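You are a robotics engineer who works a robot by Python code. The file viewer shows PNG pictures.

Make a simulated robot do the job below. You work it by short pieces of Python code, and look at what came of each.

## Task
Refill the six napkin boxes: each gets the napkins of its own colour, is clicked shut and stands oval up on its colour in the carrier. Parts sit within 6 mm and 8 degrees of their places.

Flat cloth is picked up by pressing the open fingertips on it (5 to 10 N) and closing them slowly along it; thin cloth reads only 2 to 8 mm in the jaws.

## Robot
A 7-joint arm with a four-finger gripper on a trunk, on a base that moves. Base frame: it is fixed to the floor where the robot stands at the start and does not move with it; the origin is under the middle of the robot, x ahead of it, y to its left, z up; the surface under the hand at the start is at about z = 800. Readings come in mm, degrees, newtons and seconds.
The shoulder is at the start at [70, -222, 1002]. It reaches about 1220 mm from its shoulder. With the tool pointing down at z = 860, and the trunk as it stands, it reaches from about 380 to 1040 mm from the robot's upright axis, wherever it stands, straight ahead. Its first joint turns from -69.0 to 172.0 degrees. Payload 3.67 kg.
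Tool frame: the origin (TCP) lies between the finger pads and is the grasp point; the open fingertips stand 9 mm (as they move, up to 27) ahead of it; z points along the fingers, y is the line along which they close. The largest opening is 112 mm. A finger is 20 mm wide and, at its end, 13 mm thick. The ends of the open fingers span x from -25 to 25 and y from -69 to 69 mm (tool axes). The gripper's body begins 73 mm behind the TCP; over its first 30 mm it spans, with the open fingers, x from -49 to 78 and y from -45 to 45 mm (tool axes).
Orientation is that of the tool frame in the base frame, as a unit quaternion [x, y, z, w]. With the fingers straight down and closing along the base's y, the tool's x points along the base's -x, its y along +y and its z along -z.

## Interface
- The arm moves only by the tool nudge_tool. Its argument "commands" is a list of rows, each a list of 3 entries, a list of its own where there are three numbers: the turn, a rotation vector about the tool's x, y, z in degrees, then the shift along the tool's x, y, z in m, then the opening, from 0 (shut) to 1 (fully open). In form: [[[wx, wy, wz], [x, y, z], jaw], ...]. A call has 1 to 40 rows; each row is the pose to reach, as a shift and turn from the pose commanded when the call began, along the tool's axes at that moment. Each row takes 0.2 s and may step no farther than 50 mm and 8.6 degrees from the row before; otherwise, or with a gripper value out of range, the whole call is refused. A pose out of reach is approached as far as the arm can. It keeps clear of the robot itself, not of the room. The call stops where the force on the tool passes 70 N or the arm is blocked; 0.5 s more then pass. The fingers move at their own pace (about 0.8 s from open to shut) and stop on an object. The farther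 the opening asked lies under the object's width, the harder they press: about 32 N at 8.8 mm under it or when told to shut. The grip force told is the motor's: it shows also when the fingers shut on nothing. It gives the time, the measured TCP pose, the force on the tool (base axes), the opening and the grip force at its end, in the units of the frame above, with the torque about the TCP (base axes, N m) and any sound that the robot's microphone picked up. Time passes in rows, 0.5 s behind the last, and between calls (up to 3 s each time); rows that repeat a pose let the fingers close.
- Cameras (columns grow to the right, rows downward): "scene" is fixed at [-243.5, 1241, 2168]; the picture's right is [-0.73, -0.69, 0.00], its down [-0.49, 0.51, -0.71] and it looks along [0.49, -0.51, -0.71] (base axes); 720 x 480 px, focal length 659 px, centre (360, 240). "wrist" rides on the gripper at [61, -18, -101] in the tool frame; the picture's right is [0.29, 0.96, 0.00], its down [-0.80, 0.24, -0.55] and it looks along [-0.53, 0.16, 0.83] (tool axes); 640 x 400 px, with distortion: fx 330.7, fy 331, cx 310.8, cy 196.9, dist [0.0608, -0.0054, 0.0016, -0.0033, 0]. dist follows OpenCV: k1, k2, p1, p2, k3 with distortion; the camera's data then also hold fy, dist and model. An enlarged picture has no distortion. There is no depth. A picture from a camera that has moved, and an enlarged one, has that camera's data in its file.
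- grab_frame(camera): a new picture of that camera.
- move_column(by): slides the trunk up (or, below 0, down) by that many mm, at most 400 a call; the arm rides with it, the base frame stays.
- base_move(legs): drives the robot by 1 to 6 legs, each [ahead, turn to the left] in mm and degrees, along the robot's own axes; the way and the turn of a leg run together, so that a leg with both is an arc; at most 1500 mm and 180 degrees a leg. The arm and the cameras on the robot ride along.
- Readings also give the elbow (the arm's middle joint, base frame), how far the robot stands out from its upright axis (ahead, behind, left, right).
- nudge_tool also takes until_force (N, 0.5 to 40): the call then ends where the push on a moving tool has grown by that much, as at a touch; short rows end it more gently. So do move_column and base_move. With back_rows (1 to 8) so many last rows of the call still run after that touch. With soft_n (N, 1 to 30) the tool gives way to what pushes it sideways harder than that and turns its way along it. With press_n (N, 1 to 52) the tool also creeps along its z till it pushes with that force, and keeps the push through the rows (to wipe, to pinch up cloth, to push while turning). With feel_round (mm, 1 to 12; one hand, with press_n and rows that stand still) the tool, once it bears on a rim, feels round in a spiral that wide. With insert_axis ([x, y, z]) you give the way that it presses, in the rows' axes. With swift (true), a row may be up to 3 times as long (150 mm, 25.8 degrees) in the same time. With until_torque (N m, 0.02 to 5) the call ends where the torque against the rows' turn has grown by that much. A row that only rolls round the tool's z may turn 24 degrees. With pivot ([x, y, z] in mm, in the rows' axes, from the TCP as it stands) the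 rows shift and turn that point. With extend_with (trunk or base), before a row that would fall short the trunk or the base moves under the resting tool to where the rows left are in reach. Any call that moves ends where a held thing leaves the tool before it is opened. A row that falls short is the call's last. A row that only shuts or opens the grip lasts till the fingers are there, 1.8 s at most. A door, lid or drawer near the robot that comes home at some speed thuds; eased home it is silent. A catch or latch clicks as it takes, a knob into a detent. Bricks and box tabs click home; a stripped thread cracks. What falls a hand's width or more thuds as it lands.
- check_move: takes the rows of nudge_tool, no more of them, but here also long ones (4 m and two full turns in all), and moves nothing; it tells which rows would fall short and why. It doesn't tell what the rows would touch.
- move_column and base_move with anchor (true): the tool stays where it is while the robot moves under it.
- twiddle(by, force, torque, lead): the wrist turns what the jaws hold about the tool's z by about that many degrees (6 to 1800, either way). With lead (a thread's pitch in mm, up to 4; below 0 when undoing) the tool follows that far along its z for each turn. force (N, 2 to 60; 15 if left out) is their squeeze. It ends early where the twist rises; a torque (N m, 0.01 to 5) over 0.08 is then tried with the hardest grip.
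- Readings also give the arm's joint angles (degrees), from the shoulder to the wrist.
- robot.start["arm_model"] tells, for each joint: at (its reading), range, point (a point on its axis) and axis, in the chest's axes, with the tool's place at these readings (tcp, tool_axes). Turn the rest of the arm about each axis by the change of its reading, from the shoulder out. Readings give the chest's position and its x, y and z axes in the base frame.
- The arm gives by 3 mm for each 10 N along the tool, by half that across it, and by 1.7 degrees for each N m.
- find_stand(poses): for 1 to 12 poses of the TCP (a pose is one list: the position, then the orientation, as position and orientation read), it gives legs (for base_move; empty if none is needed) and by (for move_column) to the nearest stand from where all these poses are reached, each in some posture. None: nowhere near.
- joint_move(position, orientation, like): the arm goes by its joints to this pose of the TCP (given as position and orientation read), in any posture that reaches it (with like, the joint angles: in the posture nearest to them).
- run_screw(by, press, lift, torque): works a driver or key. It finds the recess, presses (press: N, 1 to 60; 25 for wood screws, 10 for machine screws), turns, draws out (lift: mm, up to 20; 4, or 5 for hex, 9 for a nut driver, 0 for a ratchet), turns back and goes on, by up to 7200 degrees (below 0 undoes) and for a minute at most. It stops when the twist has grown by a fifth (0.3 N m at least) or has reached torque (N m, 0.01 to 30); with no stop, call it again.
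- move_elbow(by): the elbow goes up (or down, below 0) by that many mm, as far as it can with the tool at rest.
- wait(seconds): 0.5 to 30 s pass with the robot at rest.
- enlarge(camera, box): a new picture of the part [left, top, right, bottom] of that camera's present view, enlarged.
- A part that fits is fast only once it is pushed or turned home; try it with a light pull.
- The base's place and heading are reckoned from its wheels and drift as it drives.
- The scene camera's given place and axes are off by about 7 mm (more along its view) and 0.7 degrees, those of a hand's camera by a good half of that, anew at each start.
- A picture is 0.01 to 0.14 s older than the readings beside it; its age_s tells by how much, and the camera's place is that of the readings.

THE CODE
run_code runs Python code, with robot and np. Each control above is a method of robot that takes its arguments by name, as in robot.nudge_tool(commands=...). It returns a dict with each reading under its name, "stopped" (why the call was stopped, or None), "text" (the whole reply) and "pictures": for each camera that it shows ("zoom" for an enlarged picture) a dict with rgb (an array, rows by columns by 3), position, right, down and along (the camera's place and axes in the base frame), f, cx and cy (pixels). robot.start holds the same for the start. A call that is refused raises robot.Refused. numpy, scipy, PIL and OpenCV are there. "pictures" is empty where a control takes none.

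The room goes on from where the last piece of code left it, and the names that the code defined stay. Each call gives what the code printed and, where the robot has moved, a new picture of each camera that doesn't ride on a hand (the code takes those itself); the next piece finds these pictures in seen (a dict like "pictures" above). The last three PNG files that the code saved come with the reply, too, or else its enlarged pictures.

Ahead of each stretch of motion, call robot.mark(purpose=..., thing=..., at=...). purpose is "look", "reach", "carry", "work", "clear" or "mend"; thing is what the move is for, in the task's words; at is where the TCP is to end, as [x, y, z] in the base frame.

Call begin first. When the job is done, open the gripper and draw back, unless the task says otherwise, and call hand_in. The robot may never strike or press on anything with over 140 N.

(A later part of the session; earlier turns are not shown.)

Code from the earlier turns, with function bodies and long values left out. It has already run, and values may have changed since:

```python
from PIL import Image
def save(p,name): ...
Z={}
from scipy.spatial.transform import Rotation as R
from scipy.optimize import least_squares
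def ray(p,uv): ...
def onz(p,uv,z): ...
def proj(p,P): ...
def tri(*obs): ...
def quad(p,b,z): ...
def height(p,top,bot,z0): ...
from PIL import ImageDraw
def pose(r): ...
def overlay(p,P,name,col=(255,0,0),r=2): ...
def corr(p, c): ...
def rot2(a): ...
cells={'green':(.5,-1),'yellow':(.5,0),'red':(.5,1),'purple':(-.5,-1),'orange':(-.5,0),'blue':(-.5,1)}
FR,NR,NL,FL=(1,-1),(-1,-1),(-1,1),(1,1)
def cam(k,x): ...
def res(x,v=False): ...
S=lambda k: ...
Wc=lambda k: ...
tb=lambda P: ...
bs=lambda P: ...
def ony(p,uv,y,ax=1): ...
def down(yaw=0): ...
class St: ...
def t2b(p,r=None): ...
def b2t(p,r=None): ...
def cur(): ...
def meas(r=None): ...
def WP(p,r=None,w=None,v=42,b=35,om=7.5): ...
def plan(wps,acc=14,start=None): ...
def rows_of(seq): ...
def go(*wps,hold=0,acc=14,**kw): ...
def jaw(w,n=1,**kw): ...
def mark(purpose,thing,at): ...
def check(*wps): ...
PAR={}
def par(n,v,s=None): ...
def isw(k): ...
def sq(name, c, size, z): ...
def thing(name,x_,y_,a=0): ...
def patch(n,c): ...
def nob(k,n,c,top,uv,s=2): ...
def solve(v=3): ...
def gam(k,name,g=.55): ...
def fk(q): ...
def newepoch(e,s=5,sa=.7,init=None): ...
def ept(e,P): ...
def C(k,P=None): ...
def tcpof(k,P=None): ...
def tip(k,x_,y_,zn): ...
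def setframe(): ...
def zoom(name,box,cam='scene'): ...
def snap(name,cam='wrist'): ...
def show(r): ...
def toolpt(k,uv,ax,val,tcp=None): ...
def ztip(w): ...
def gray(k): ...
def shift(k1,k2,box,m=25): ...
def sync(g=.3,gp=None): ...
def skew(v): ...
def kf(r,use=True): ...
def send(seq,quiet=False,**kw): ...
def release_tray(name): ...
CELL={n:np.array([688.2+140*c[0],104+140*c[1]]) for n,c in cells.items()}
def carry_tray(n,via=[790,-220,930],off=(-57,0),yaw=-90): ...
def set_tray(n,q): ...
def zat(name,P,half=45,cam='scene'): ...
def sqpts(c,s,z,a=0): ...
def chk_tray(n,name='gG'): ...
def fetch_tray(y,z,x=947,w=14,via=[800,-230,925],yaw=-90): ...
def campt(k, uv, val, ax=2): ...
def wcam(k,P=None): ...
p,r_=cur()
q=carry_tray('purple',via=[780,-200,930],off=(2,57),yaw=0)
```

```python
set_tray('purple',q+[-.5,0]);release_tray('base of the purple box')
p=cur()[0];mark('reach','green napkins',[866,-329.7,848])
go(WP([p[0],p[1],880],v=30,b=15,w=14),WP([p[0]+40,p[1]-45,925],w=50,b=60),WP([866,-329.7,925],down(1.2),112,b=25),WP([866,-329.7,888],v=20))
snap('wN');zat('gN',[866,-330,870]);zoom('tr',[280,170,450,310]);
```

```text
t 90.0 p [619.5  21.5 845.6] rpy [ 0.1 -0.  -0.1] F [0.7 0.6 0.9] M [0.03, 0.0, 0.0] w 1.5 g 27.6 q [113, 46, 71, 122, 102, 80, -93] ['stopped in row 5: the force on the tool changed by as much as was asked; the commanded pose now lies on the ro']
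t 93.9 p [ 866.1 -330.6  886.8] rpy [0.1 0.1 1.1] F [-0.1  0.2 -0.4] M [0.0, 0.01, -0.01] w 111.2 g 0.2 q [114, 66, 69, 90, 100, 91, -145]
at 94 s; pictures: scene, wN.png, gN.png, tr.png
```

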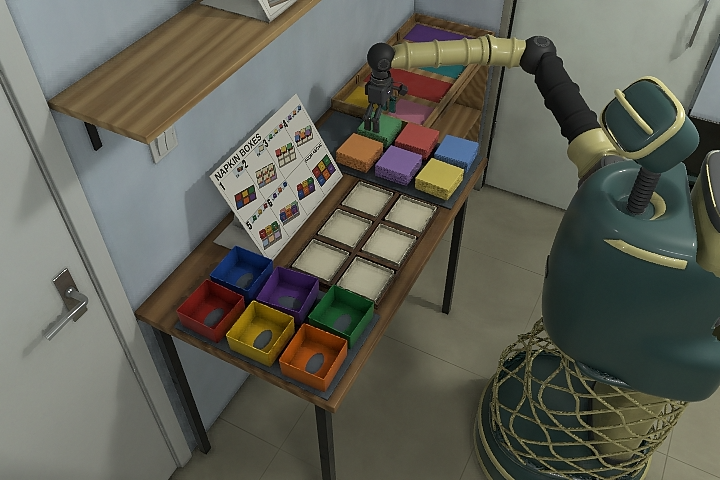

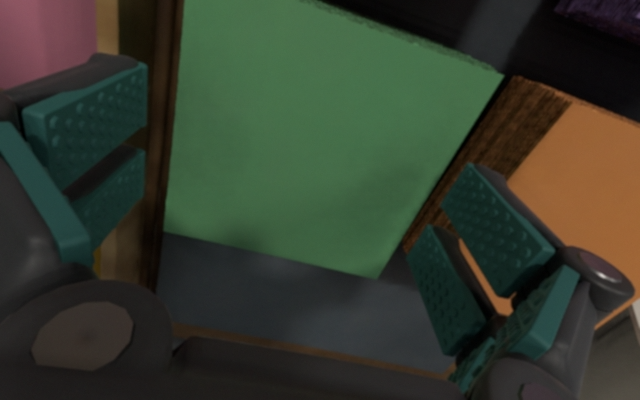

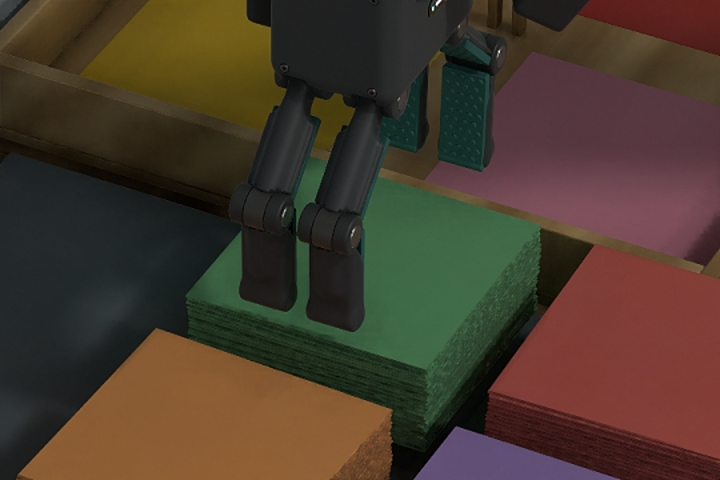

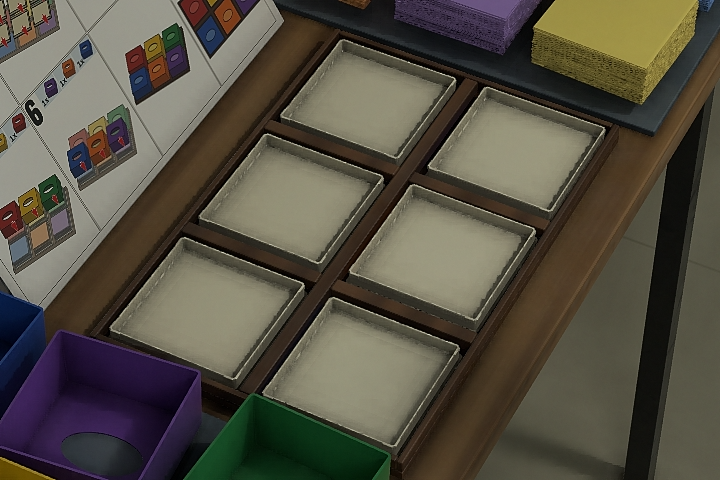

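```python
from scipy.ndimage import map_coordinates, gaussian_filter1d
def sample(k,cam_,P):
    uv=proj(cam_,P);im=np.asarray(Z[k]['rgb']).astype(float);h,w_=im.shape[:2]
    ok=(uv[:,0]>1)&(uv[:,0]<w_-2)&(uv[:,1]>1)&(uv[:,1]<h-2)
    return np.stack([map_coordinates(im[:,:,c],[uv[:,1],uv[:,0]],order=1,mode='nearest') for c in range(3)],1),ok
def ortho(k,cam_,org,ex,ey,half=70,sc=4,name=None,g=.7,marks=()):
    # picture rectified on a plane: columns along ex, rows along ey
    n=int(2*half*sc);a=(np.arange(n)-n/2+.5)/sc;X,Y=np.meshgrid(a,a)
    P=np.array(org)+X.reshape(-1,1)*ex+Y.reshape(-1,1)*ey
    v,ok=sample(k,cam_,P);v[~ok]=0;v=v.reshape(n,n,3)
    if name:
        im=Image.fromarray((255*(v/255)**g).astype(np.uint8));d=ImageDraw.Draw(im)
        for pl in marks: d.line([((a_+half)*sc,(b_+half)*sc) for a_,b_ in pl],fill=(255,0,255))
        im.save(name)
    return v
def fit_top(k,depth,c0=(0,0,0),S_=108.6,rng=5,name='o.png',verbose=True):
    # top face of a stack, in tool axes; returns centre x,y, yaw about tool z, widths
    cam_=wcam(k);c=np.array(c0,float);t=np.arange(-rng,rng+.01,.1)
    for it in range(2):
        pts=[]
        for e,nv in enumerate([(1,0),(-1,0),(0,1),(0,-1)]):
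            n=rot2(c[2])@[nv[0],nv[1],0];tg=np.array([-n[1],n[0],0]);o=np.array([c[0],c[1],depth])
            for s in np.arange(-50,51,2.):
                b=o+n*S_/2+tg*s;v,ok=sample(k,cam_,b+t[:,None]*n)
                ref,ok2=sample(k,cam_,(b-n*(rng+3))[None]);mid,_=sample(k,cam_,o[None]+[[5,0,0]])
                if not ok.all() or not ok2.all():continue
                if np.linalg.norm(ref[0]/ref[0].sum()-mid[0]/mid[0].sum())>.04 or not .6<ref[0].sum()/mid[0].sum()<1.5: continue
                d=np.linalg.norm(gaussian_filter1d(v,3,axis=0,order=1),axis=1);j=d[3:-3].argmax()+3
                if d[j]<1.2:continue
                pts.append((e,*(b+t[j]*n)[:2]))
        pts=np.array(pts);NV=np.array([(1,0),(-1,0),(0,1),(0,-1)],float)[pts[:,0].astype(int)]
        def f(x_):
            n=NV@rot2(x_[2])[:2,:2].T;return np.r_[((pts[:,1:]-x_[:2])*n).sum(1)-np.where(pts[:,0]<2,x_[3],x_[4])/2,(x_[3]-x_[4])*.3]
        s=least_squares(f,[*c,S_,S_],loss='cauchy',f_scale=.3);c=s.x[:3]
    if verbose:print('top fit',np.round(s.x,2).tolist(),'inliers',[int(((pts[:,0]==e)&(abs(s.fun[:-1])<.6)).sum()) for e in range(4)])
    q=[(rot2(c[2])@[i*s.x[3]/2,j*s.x[4]/2,0])[:2]+c[:2] for i,j in(FR,NR,NL,FL,FR)]
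    ortho(k,cam_,[0,0,depth],np.array([0,1.,0]),np.array([-1.,0,0]),name=name,marks=[[(b,-a) for a,b in q]])
    return s.x
fit_top('wN',887.3-862)
for uv in [(147,66),(146,121),(145,150),(470,164),(441,206),(431,225)]:print(campt('wN',uv,ztip(111.2)))
```

```text
top fit [-0.3, 2.82, 0.54, 112.14, 110.54] inliers [26, 47, 51, 46]
[ 24.1 -56.5   9.5]
[  5.9 -56.4   9.5]
[ -5.2 -56.3   9.5]
[24.3 56.4  9.5]
[ 4.6 55.9  9.5]
[-5.2 56.8  9.5]
at 94 s; pictures: o.png
```

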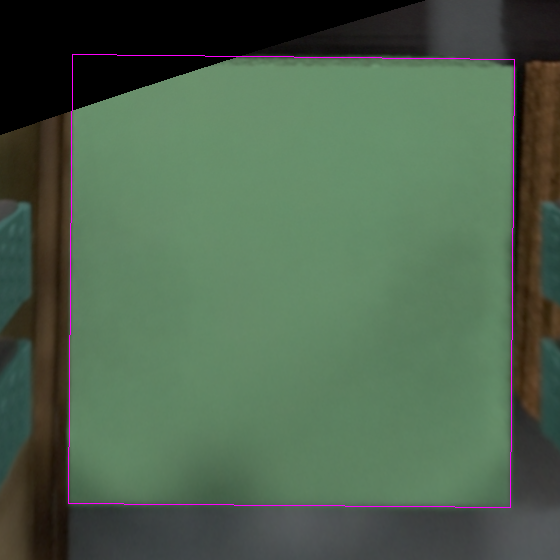

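```python
def tshift(d,a=0):
    p,r_=cur();return p+r_.apply(d),r_*R.from_euler('z',a,degrees=True)
p,r_=tshift([-1.2,2.8,0],.54)
r=go(WP([p[0],p[1],877],r_,v=5,b=0),WP([p[0],p[1],850.5],v=5),until_force=4)
snap('wN');zat('gN',[866,-330,870]);
```

```text
t 95.9 p [ 865.9 -327.2  849.5] rpy [0.1 0.2 0.6] F [ 0.2  0.5 -0.7] M [0.01, -0.01, -0.04] w 111.2 g 0.0 q [112, 66, 67, 90, 99, 88, -144]
at 96 s; pictures: scene, wN.png, gN.png
```

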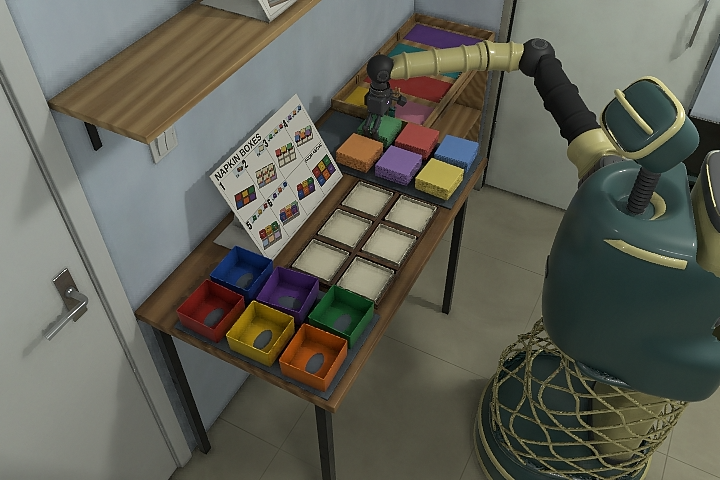

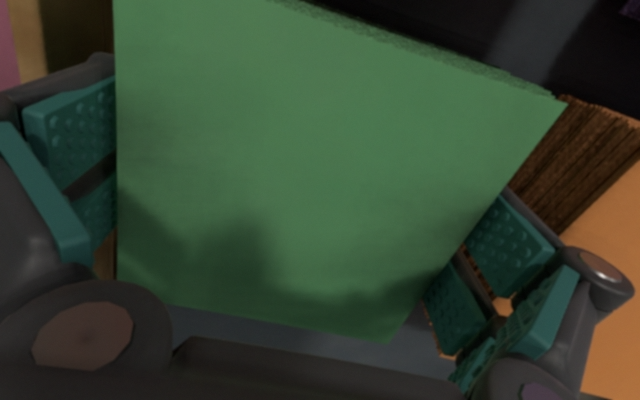

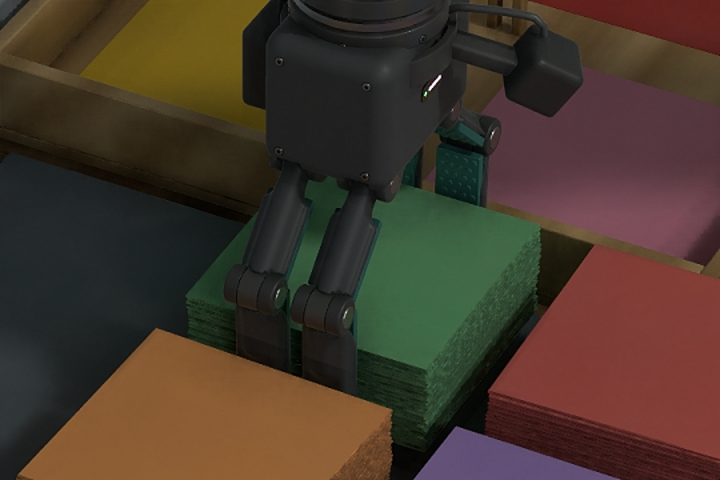

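```python
jaw(102)
def tcam(k):
    c=dict(C(k));c['position']=tb(c['position'])
    for a in('right','down','along'):c[a]=tb(c[a])
    return c
def fit_rim(k,cam_,c0,z,S_=114,rng=4,sign=1,verbose=True,edges=(0,1,2,3),sig=.5):
    # bright thin rim line of a square, on plane z
    c=np.array(c0,float);t=np.arange(-rng,rng+.01,.1);NVs=np.array([(1,0),(-1,0),(0,1),(0,-1)],float)
    for it in range(2):
        pts=[]
        for e in edges:
            n=rot2(c[2])@[*NVs[e],0];tg=np.array([-n[1],n[0],0]);o=np.array([c[0],c[1],z])
            for s in np.arange(-44,45,4.):
                b=o+n*S_/2+tg*s;vs=[sample(k,cam_,b+tg*u+t[:,None]*n) for u in(-1.5,0,1.5)]
                if not all(ok.all() for v,ok in vs):continue
                v=np.mean([v for v,ok in vs],0).sum(1);d=-gaussian_filter1d(v,sig*10,order=2)*sign;j=d[5:-5].argmax()+5
                pts.append((e,*(b+t[j]*n)[:2]))
        pts=np.array(pts);NV=NVs[pts[:,0].astype(int)]
        def f(x_):
            n=NV@rot2(x_[2])[:2,:2].T;return np.r_[((pts[:,1:]-x_[:2])*n).sum(1)-np.where(pts[:,0]<2,x_[3],x_[4])/2,(x_[3]-S_)*.1,(x_[4]-S_)*.1]
        s=least_squares(f,[*c,S_,S_],loss='cauchy',f_scale=.3);c=s.x[:3]
    if verbose:print(k,'rim fit',np.round(s.x,2).tolist(),'inliers',[int(((pts[:,0]==e)&(abs(s.fun[:-2])<.6)).sum()) for e in range(4)])
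    return s.x
TRAY={};ims=[]
for n in cells:
    k='t_'+n;zat(k,[*CELL[n],820]);TRAY[n]=f=fit_rim(k,tcam(k),[*CELL[n],0],820.5)
    q=sqpts(f[:2]-CELL[n],f[3],0,f[2])[:,:2];q=np.r_[q,q[:1]]
    ortho(k,tcam(k),[*CELL[n],820.5],np.array([0,-1.,0]),np.array([-1.,0,0]),sc=2.5,name='o.png',marks=[[(-b,-a) for a,b in q]]);ims.append(np.array(Image.open('o.png')))
Image.fromarray(np.vstack([np.hstack(ims[2::-1]),np.hstack(ims[:2:-1])])).save('o.png')
```

```text
t 96.6 p [ 866.3 -327.6  850. ] rpy [0.1 0.2 0.6] F [-0.  -0.8 -0.3] M [0.04, -0.01, -0.02] w 110.5 g 25.0 q [112, 66, 67, 90, 99, 88, -144] ['mean force: [0.16, 0.24, 0.03]']
t_green rim fit [757.46, -34.12, -0.08, 113.49, 113.34] inliers [23, 23, 23, 23]
t_yellow rim fit [758.28, 104.82, -0.09, 113.5, 113.39] inliers [23, 23, 23, 23]
t_red rim fit [758.63, 244.31, 0.05, 113.55, 113.46] inliers [23, 23, 23, 23]
t_purple rim fit [615.86, -36.84, -0.18, 113.54, 113.37] inliers [23, 23, 23, 23]
t_orange rim fit [618.96, 101.64, -0.15, 113.54, 113.4] inliers [23, 23, 23, 23]
t_blue rim fit [618.68, 246.28, 0.13, 113.6, 113.45] inliers [23, 23, 23, 23]
at 97 s; pictures: scene, t_orange.png, t_blue.png, o.png
```

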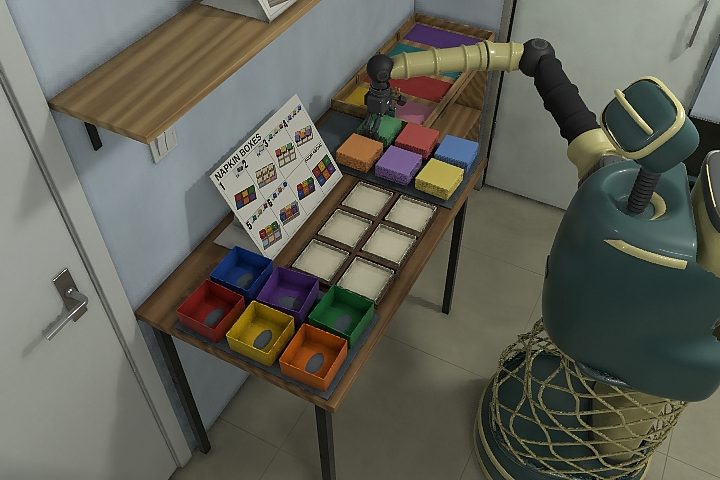

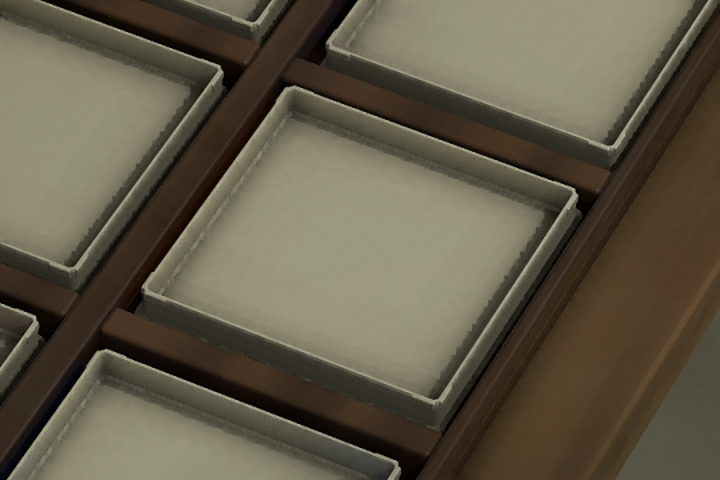

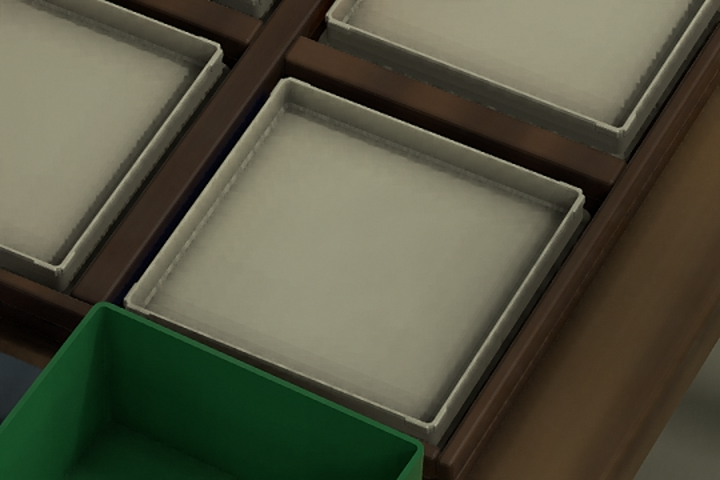

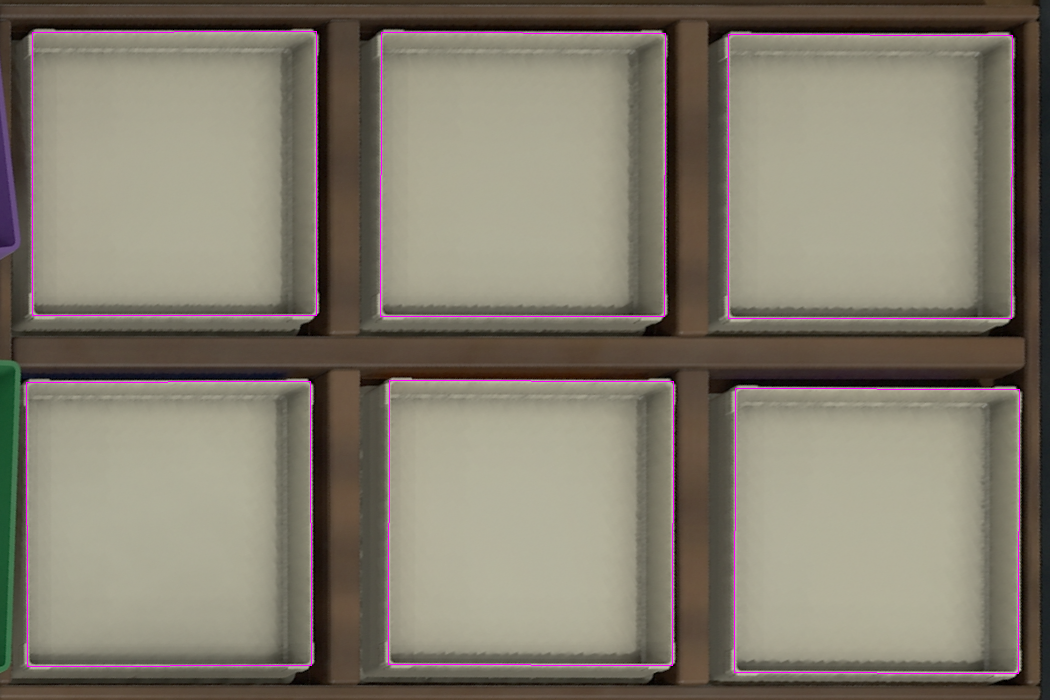

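```python
zat('gN0',[866,-330,870]);snap('wN0')
f0=fit_top('wN0',-12.3,name='o.png')
p=cur()[0];q=TRAY['green']
mark('carry','green napkins',[q[0],q[1],839])
go(WP([p[0],p[1],918],v=20,b=18),WP([q[0],q[1],918],down(q[2]),b=30),WP([q[0],q[1],856],v=18))
zat('gP',[q[0],q[1],845]);snap('wP');zat('gN',[866,-330,820]);
```

```text
top fit [1.5, -0.1, 0.06, 110.51, 110.51] inliers [24, 0, 31, 30]
t 100.1 p [758.  -33.4 856.6] rpy [ 0.   0.1 -0.1] F [ 0.8 -0.1 -0.4] M [-0.01, -0.01, 0.03] w 110.5 g 25.2 q [112, 48, 70, 106, 103, 83, -111]
at 100 s; pictures: scene, gP.png, wP.png, gN.png
```

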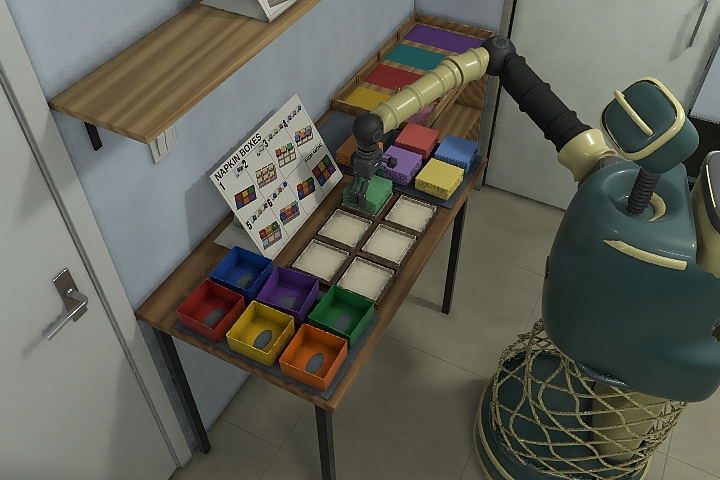

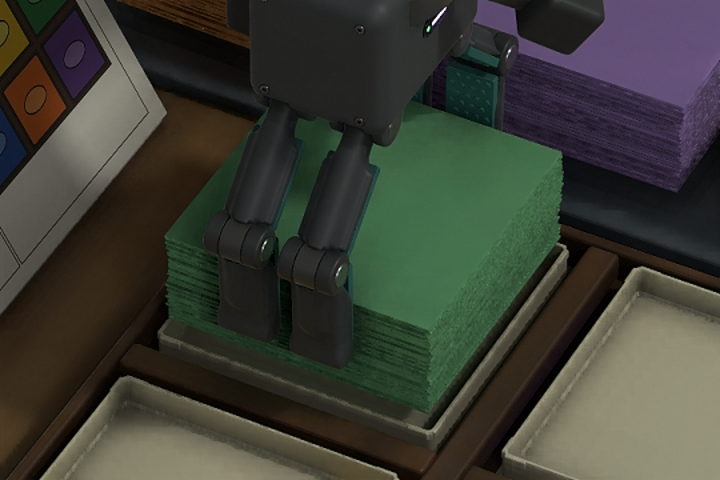

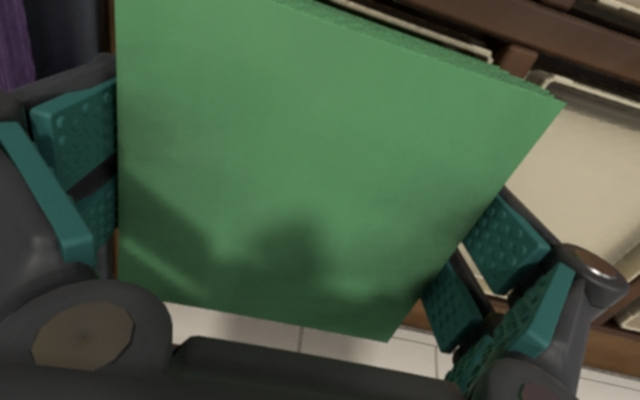

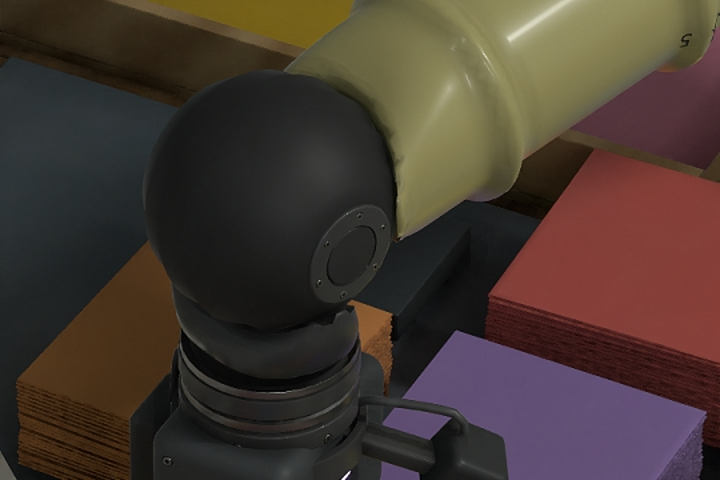

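```python
print('scene top',[tb(onz(C('gP'),u,868.3)) for u in [(165,236),(428,333),(562,152)]],'bottom',[tb(onz(C('gP'),u,826.9)) for u in [(170,318),(428,412),(560,234)]])
print('tray',sqpts(TRAY['green'],110,820)[[3,2,1]])
ortho('wP',wcam('wP'),[0,40,35.8],np.array([0,1.,0]),np.array([1.,0,0]),half=90,sc=4,name='o.png',marks=[[(-96.7,-56.7),(16.7,-56.7),(16.7,56.7),(-96.7,56.7),(-96.7,-56.7)],[(42.2,-57.5),(42.2,55.9),(90,55.9)]])
zoom('wP1',[300,0,640,200],'wrist');
```

```text
scene top [array([811.8,  19.9, 868.3]), array([703.2,  21.5, 868.3]), array([703.4, -89.1, 868.3])] bottom [array([811.2,  19.1, 826.9]), array([703.6,  19.4, 826.9]), array([703.1, -89.8, 826.9])]
tray [[812.5  20.9 820. ]
 [702.5  20.9 820. ]
 [702.5 -89.1 820. ]]
at 100 s; pictures: o.png, wP1.png
```

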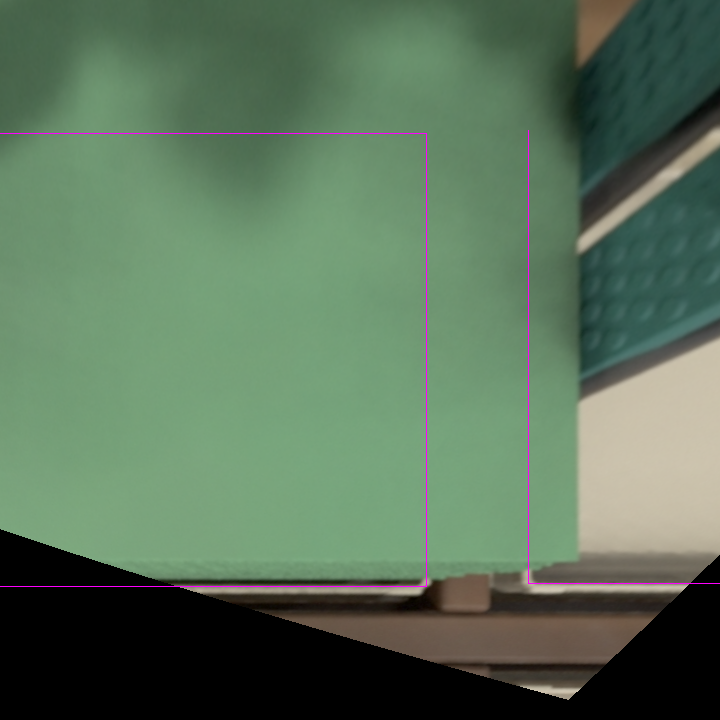

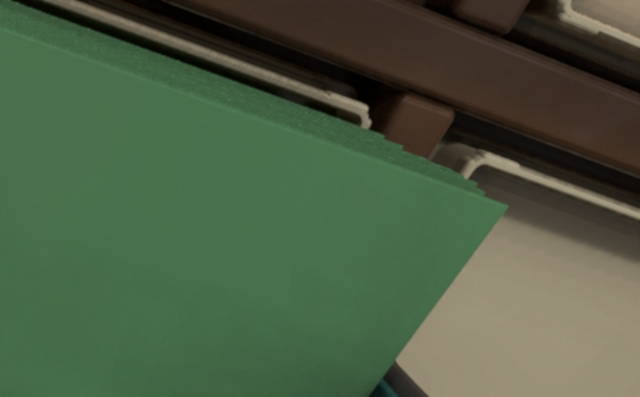

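```python
p=cur()[0]
r=go(WP([p[0],p[1]-.2,834],v=4),until_force=5)
zat('gP',[q[0],q[1],835]);
```

```text
t 102.0 p [757.1 -33.3 838.2] rpy [ 0.1  0.2 -0.1] F [-0.8  0.3  0. ] M [0.02, 0.03, -0.02] w 110.5 g 25.4 q [111, 48, 69, 106, 102, 81, -111] ['stopped in row 6: the force on the tool changed by as much as was asked; the commanded pose now lies on the ro']
at 102 s; pictures: scene, gP.png
```

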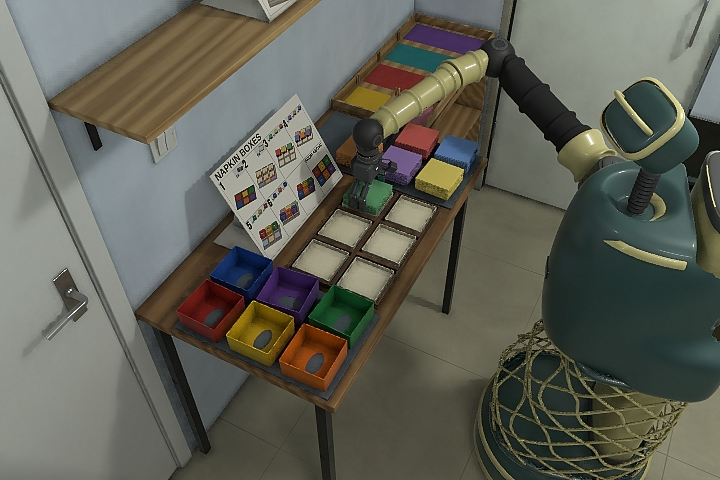

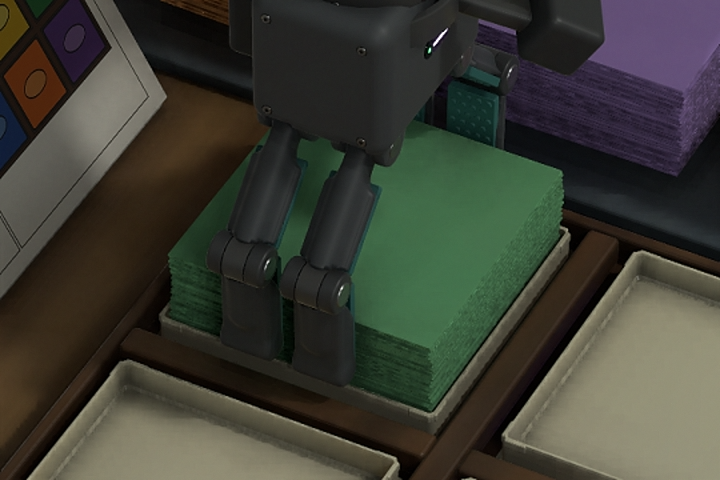

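```python
NAP={n:np.array([PAR['N%sx'%n],PAR['N%sy'%n],PAR['N%sa'%n]]) for n in cells}
def next_nap(prev,n):
    p=cur()[0];mark('clear',prev+' napkins',p+[0,0,45]);jaw(112,quiet=True)
    q=NAP[n];mark('reach',n+' napkins',[q[0],q[1],850])
    go(WP([p[0],p[1],868],v=12,b=0),WP([p[0],p[1],905],v=25,b=25),WP([q[0],q[1],905],down(q[2]),b=18),WP([q[0],q[1],884],v=15))
    snap('wN');return fit_top('wN',884-862,S_=110)
f=next_nap('green','yellow')
zat('gP',[*CELL['green'],835]);
```

```text
t 105.3 p [ 592.5 -194.4  883.5] rpy [ 0.2 -0.  -2.6] F [0.3 0.8 0.1] M [-0.02, -0.0, 0.0] w 112.1 g 0.0 q [123, 74, 68, 131, 103, 91, -107] 
top fit [-1.85, 3.21, 0.18, 113.78, 111.0] inliers [23, 32, 51, 41]
at 105 s; pictures: scene, wN.png, o.png, gP.png
```

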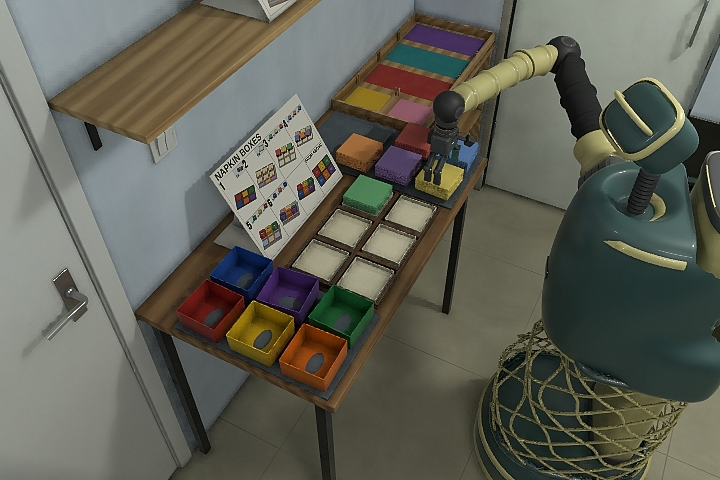

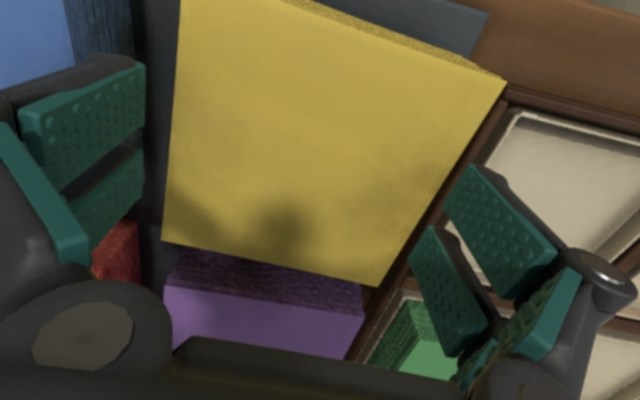

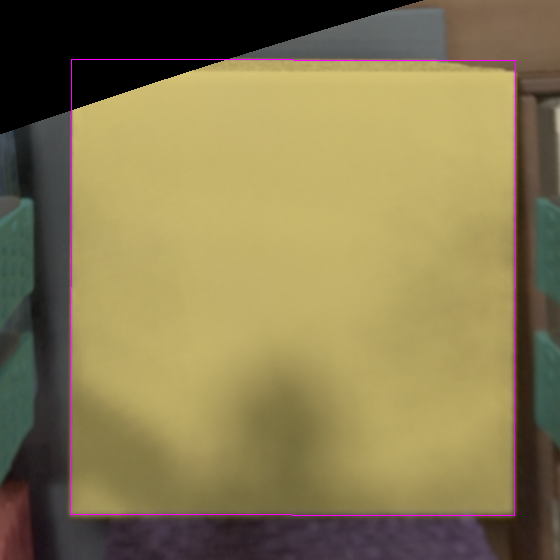

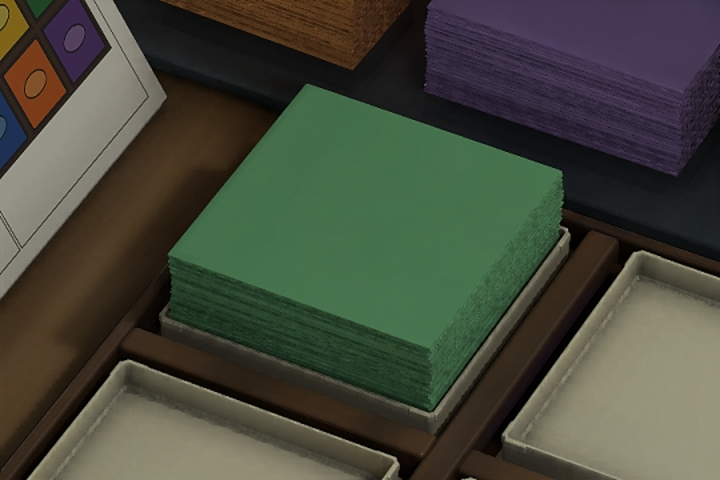

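```python
def grab_nap(n,f):
    p,r_=tshift([f[0]-f[3]/2+f[4]/2,f[1],0],f[2])
    r=go(WP([p[0],p[1],877],r_,v=4,b=0),WP([p[0],p[1],850.5],v=5),until_force=4)
    if r['stopped']: snap('wN');return False
    jaw(102);return True
def carry_nap(n,d=(0,0)):
    p=cur()[0];q=TRAY[n]+[d[0],d[1],0,0,0]
    mark('carry',n+' napkins',[q[0],q[1],839])
    go(WP([p[0],p[1],918],v=20,b=18),WP([q[0],q[1],918],down(q[2]),b=30),WP([q[0],q[1],855],v=18))
    return look_nap(n)
def look_nap(n):
    q=TRAY[n];zat('gP',[q[0],q[1],845]);snap('wP');z=(cur()[0][2]+meas()[0][2])/2
    overlay(C('gP'),bs(np.r_[sqpts(q,109,z+12,q[2]),sqpts(q,109,z-29.4,q[2])]),'gP.png',r=3)
    fit_top('wP',-12.3,S_=110,name=None)
    zoom('wP1',[300,0,640,200],'wrist')
    ortho('wP1',wcam('wP1'),[45,45,z-820.5],np.array([0,1.,0]),np.array([1.,0,0]),half=40,sc=8,name='wP1.png',marks=[[(-40,11.7),(11.7,11.7),(11.7,-40)]])
if grab_nap('yellow',f): carry_nap('yellow')
```

```text
t 106.9 p [ 596.3 -189.8  870.6] rpy [ 0.3 -0.  -3. ] F [ 0.   0.1 -0.1] M [0.04, 0.02, -0.01] w 112.1 g 0.0 q [122, 73, 67, 131, 102, 90, -107] ['stopped in row 5: the force on the tool changed by as much as was asked; the commanded pose now lies on the ro']
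at 107 s; pictures: scene, wN.png
```

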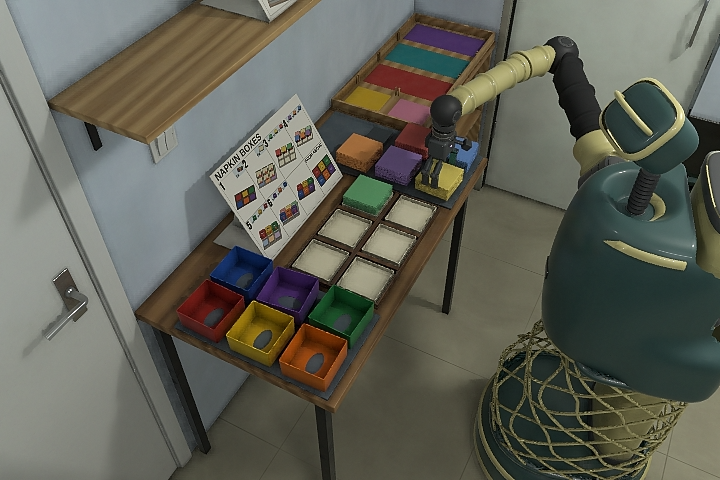

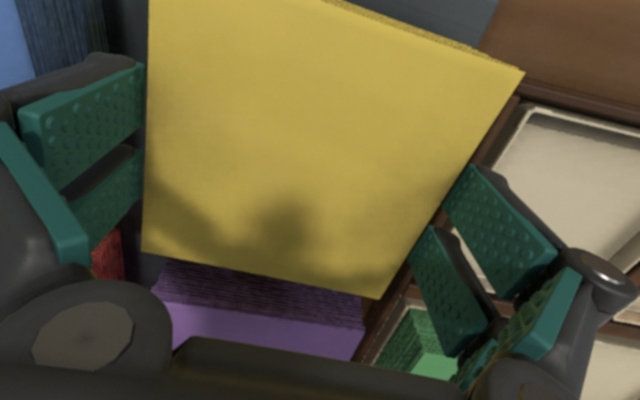

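```python
f=fit_top('wN',8.8,S_=110,rng=3)
zoom('a1',[100,40,220,260],'wrist');zoom('a2',[380,130,520,290],'wrist');
```

```text
top fit [2.11, -0.9, -0.15, 112.83, 110.54] inliers [21, 9, 48, 35]
at 107 s; pictures: o.png, a1.png, a2.png
```

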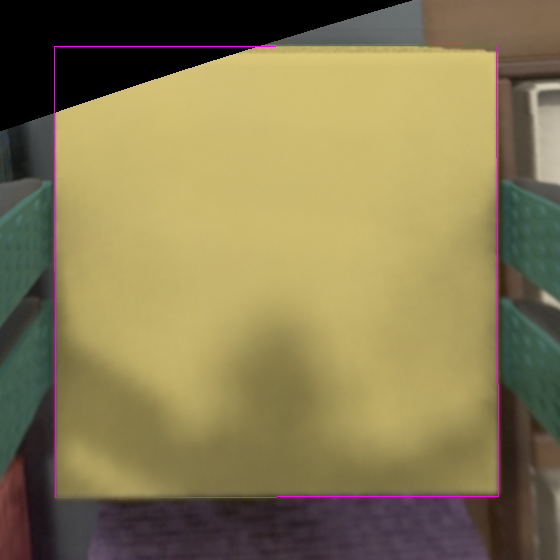

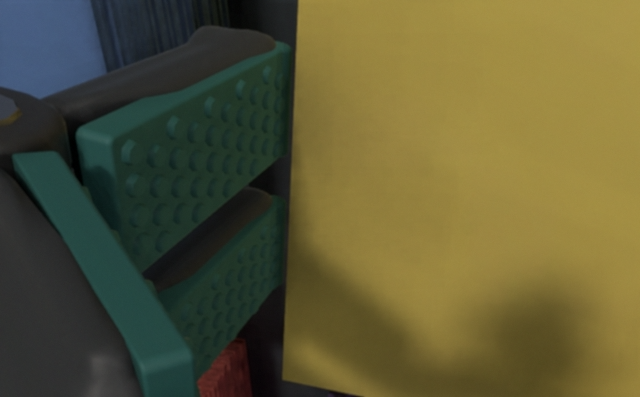

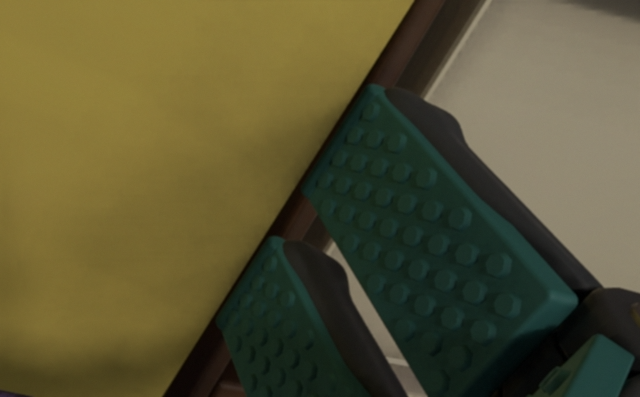

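```python
def regrab(n,f):
    p,r_=tshift([0,f[1],0],f[2])
    r=go(WP(p+[0,0,1],r_,v=1,b=0),WP([p[0],p[1],850.5],v=5),until_force=5)
    if r['stopped']: snap('wN');return False
    jaw(102);return True
if regrab('yellow',f): carry_nap('yellow',d=(1,0))
```

```text
t 108.6 p [ 596.9 -191.9  851.8] rpy [ 0.3 -0.  -3.1] F [ 0.1 -0.4  0. ] M [0.0, 0.0, 0.0] w 112.1 g 0.0 q [121, 74, 65, 132, 100, 88, -107] 
t 109.3 p [ 597.2 -192.2  851.8] rpy [ 0.1 -0.1 -3.1] F [ 1.3 -0.8  1.9] M [-0.03, -0.01, 0.03] w 109.9 g 25.5 q [121, 74, 65, 132, 100, 88, -106] ['mean force: [0.16, -0.01, 0.83]']
t 112.9 p [760.1 104.2 854.6] rpy [-0.1 -0.1 -0.3] F [ 0.5  0.8 -0.8] M [-0.01, -0.02, 0.0] w 109.9 g 25.7 q [111, 34, 70, 99, 106, 80, -105] 
top fit [4.15, -0.32, 0.0, 112.09, 109.2] inliers [15, 7, 34, 23]
at 113 s; pictures: scene, wP.png, gP.png, wP1.png
```

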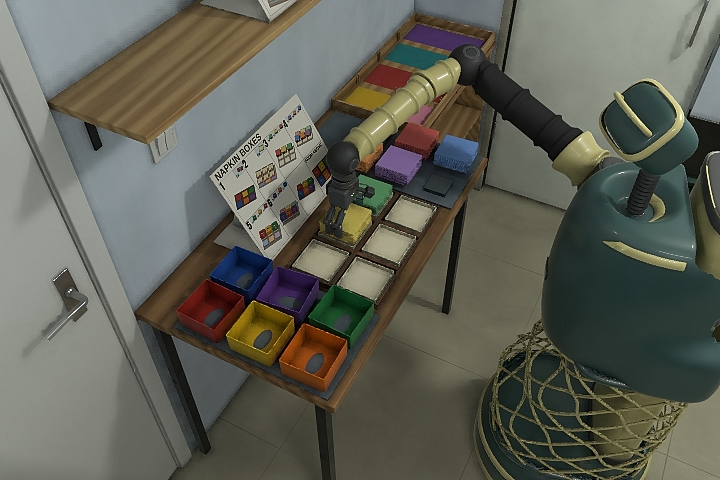

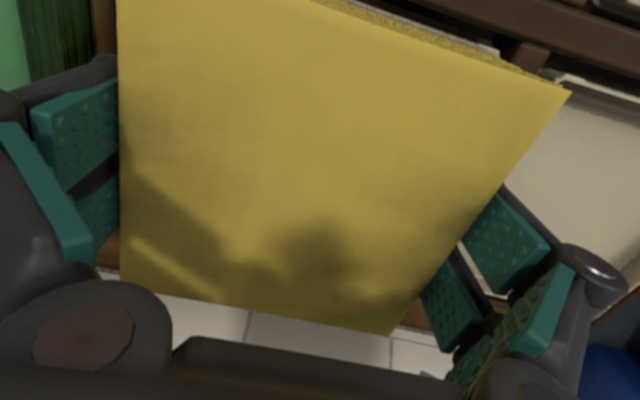

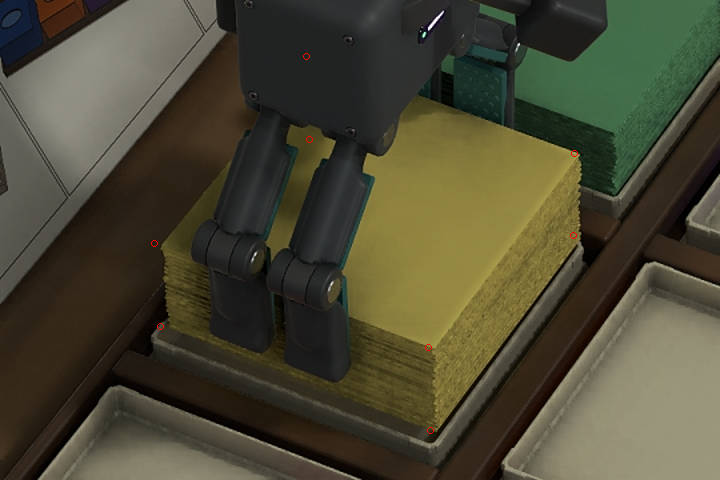

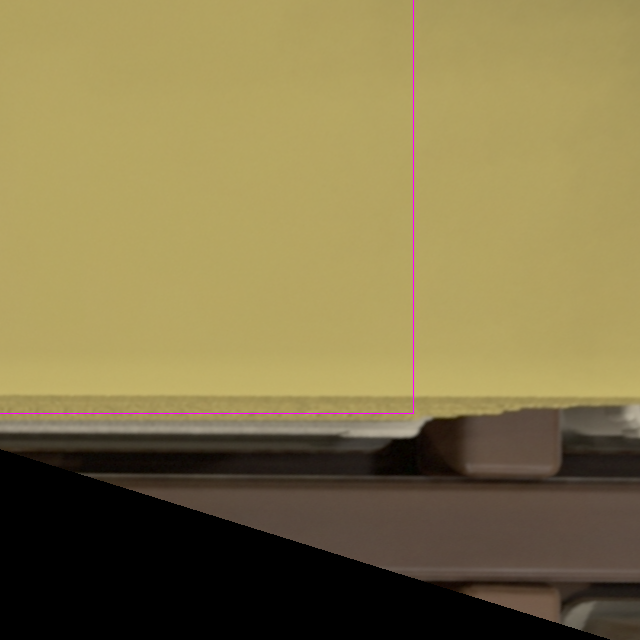

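```python
def set_nap(n,dx,dy,da=0):
    p,r_=cur();p=p+[dx,dy,0];r_=R.from_euler('z',da,degrees=True)*r_
    r=go(WP(p-[0,0,1.5],r_,v=1.5,b=0),WP([p[0],p[1],834],v=4),until_force=5)
    zat('gP',[p[0],p[1],835]);return meas()[0][2]<842.5
if set_nap('yellow',1.6,.7): f=next_nap('yellow','red')
```

```text
t 115.0 p [762.9 105.1 839.2] rpy [ 0.1 -0.  -0.3] F [-0.4 -0.7  0.5] M [0.05, -0.02, 0.04] w 109.9 g 24.7 q [110, 34, 69, 98, 105, 79, -105] ['stopped in row 7: the force on the tool changed by as much as was asked; the commanded pose now lies on the ro']
t 119.3 p [ 730.1 -329.3  884.3] rpy [ 0.2 -0.   0.3] F [-0.3 -0.2  0.2] M [0.01, 0.01, -0.01] w 112.0 g 0.1 q [125, 77, 63, 110, 99, 94, -134] 
top fit [-0.23, 0.94, -1.79, 112.51, 110.13] inliers [19, 40, 51, 44]
at 119 s; pictures: scene, gP.png, wN.png, o.png
```

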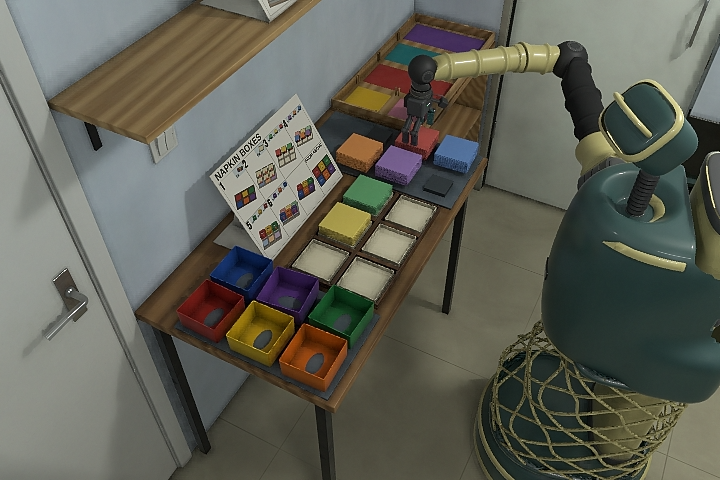

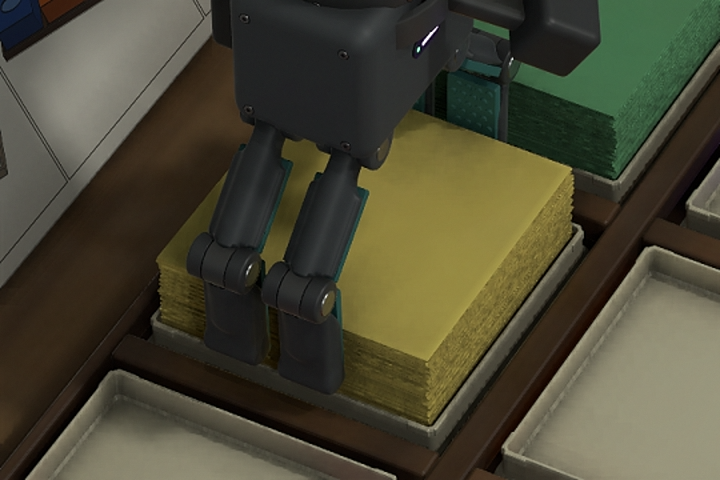

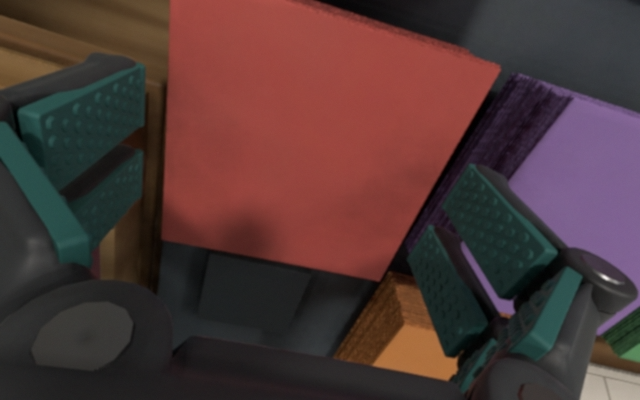

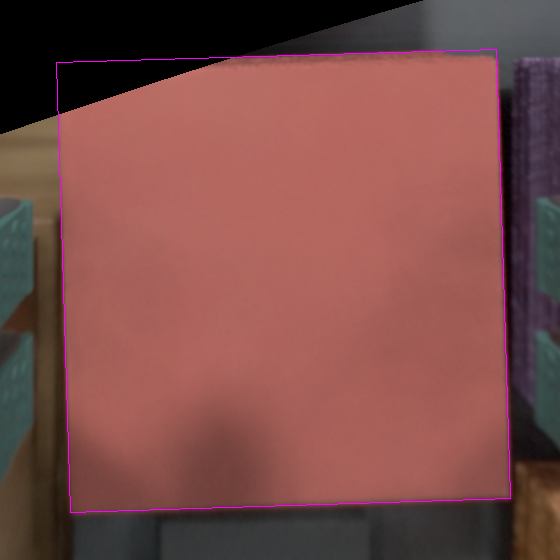

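```python
f=f+[1,-.4,0,0,0]
if grab_nap('red',f): carry_nap('red',d=(.5,.5))
else: f=fit_top('wN',8.8,S_=110,rng=3)
```

```text
t 121.4 p [ 729.8 -329.2  850.1] rpy [ 0.1 -0.1  1.8] F [-0.3  0.3 -0.4] M [0.01, -0.0, 0.01] w 112.0 g 0.1 q [123, 78, 61, 111, 98, 91, -136] 
t 122.2 p [ 729.7 -328.6  850.6] rpy [-0.  -0.1  1.8] F [-0.2 -1.4  3.1] M [0.09, 0.08, 0.04] w 109.9 g 25.2 q [123, 78, 61, 111, 98, 91, -136] ['mean force: [0.33, -0.62, 1.22]']
t 126.8 p [757.8 245.4 854. ] rpy [0.2 0.1 0.2] F [ 1.3 -0.5 -1.9] M [0.01, 0.01, 0.02] w 109.9 g 25.1 q [109, 19, 71, 86, 109, 79, -103] 
top fit [1.29, -0.73, 0.18, 114.17, 109.47] inliers [19, 8, 41, 22]
at 127 s; pictures: scene, wP.png, gP.png, wP1.png
```

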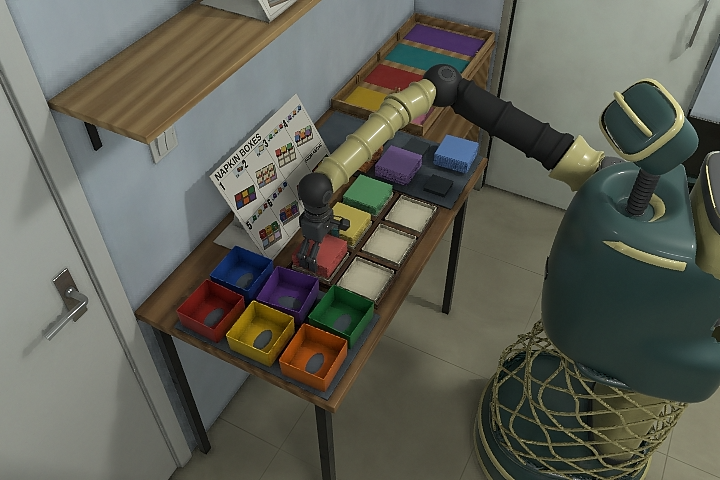

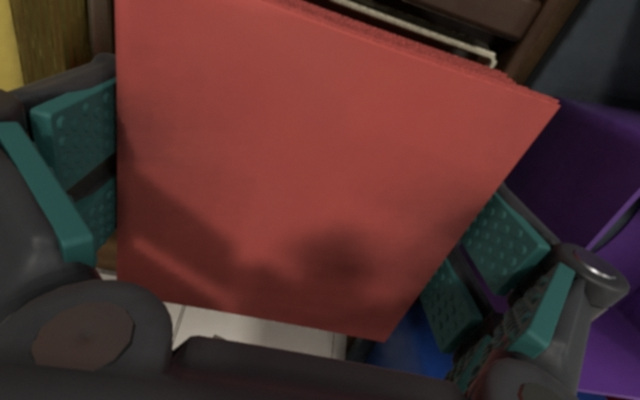

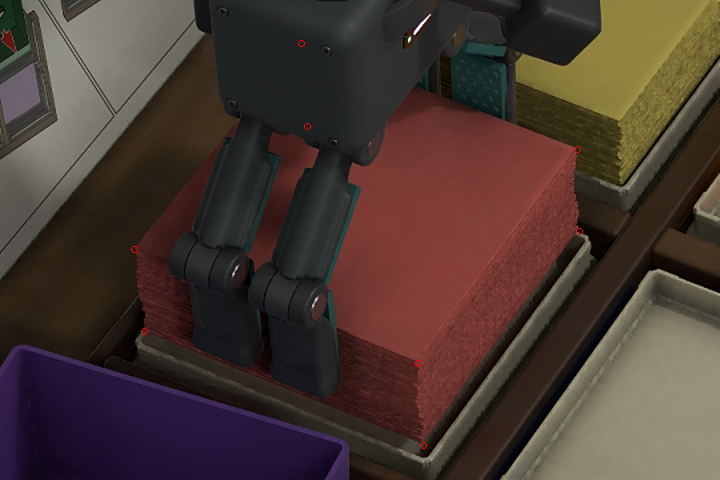

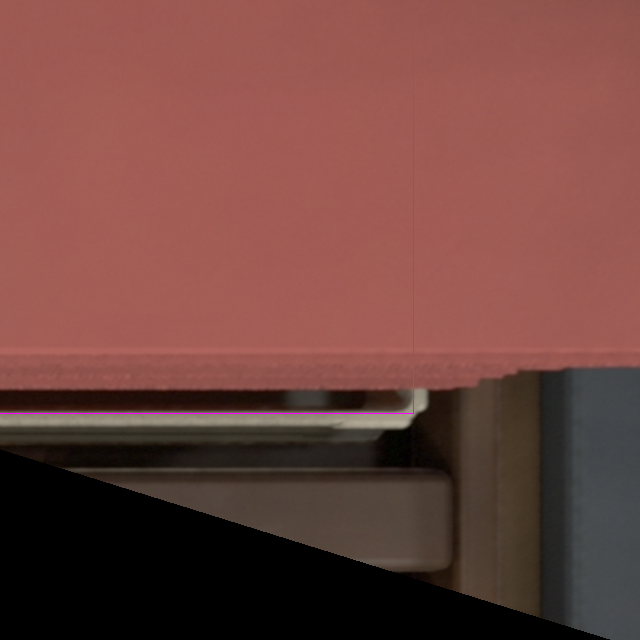

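```python
if set_nap('red',-1.1,.5): f=next_nap('red','purple')
```

```text
t 128.7 p [757.1 244.9 838.2] rpy [0.4 0.1 0.2] F [0.2 0.3 1.1] M [0.1, 0.02, -0.01] w 109.9 g 25.8 q [108, 19, 70, 87, 109, 78, -103] ['stopped in row 6: the force on the tool changed by as much as was asked; the commanded pose now lies on the ro']
t 133.0 p [ 730.6 -194.1  885.3] rpy [-0.1  0.  -0.2] F [ 0.   0.4 -0.1] M [-0.0, 0.02, 0.05] w 111.9 g 0.0 q [121, 65, 65, 113, 102, 88, -121] 
top fit [-0.17, 2.8, -0.24, 111.74, 110.09] inliers [23, 37, 51, 42]
at 133 s; pictures: scene, gP.png, wN.png, o.png
```

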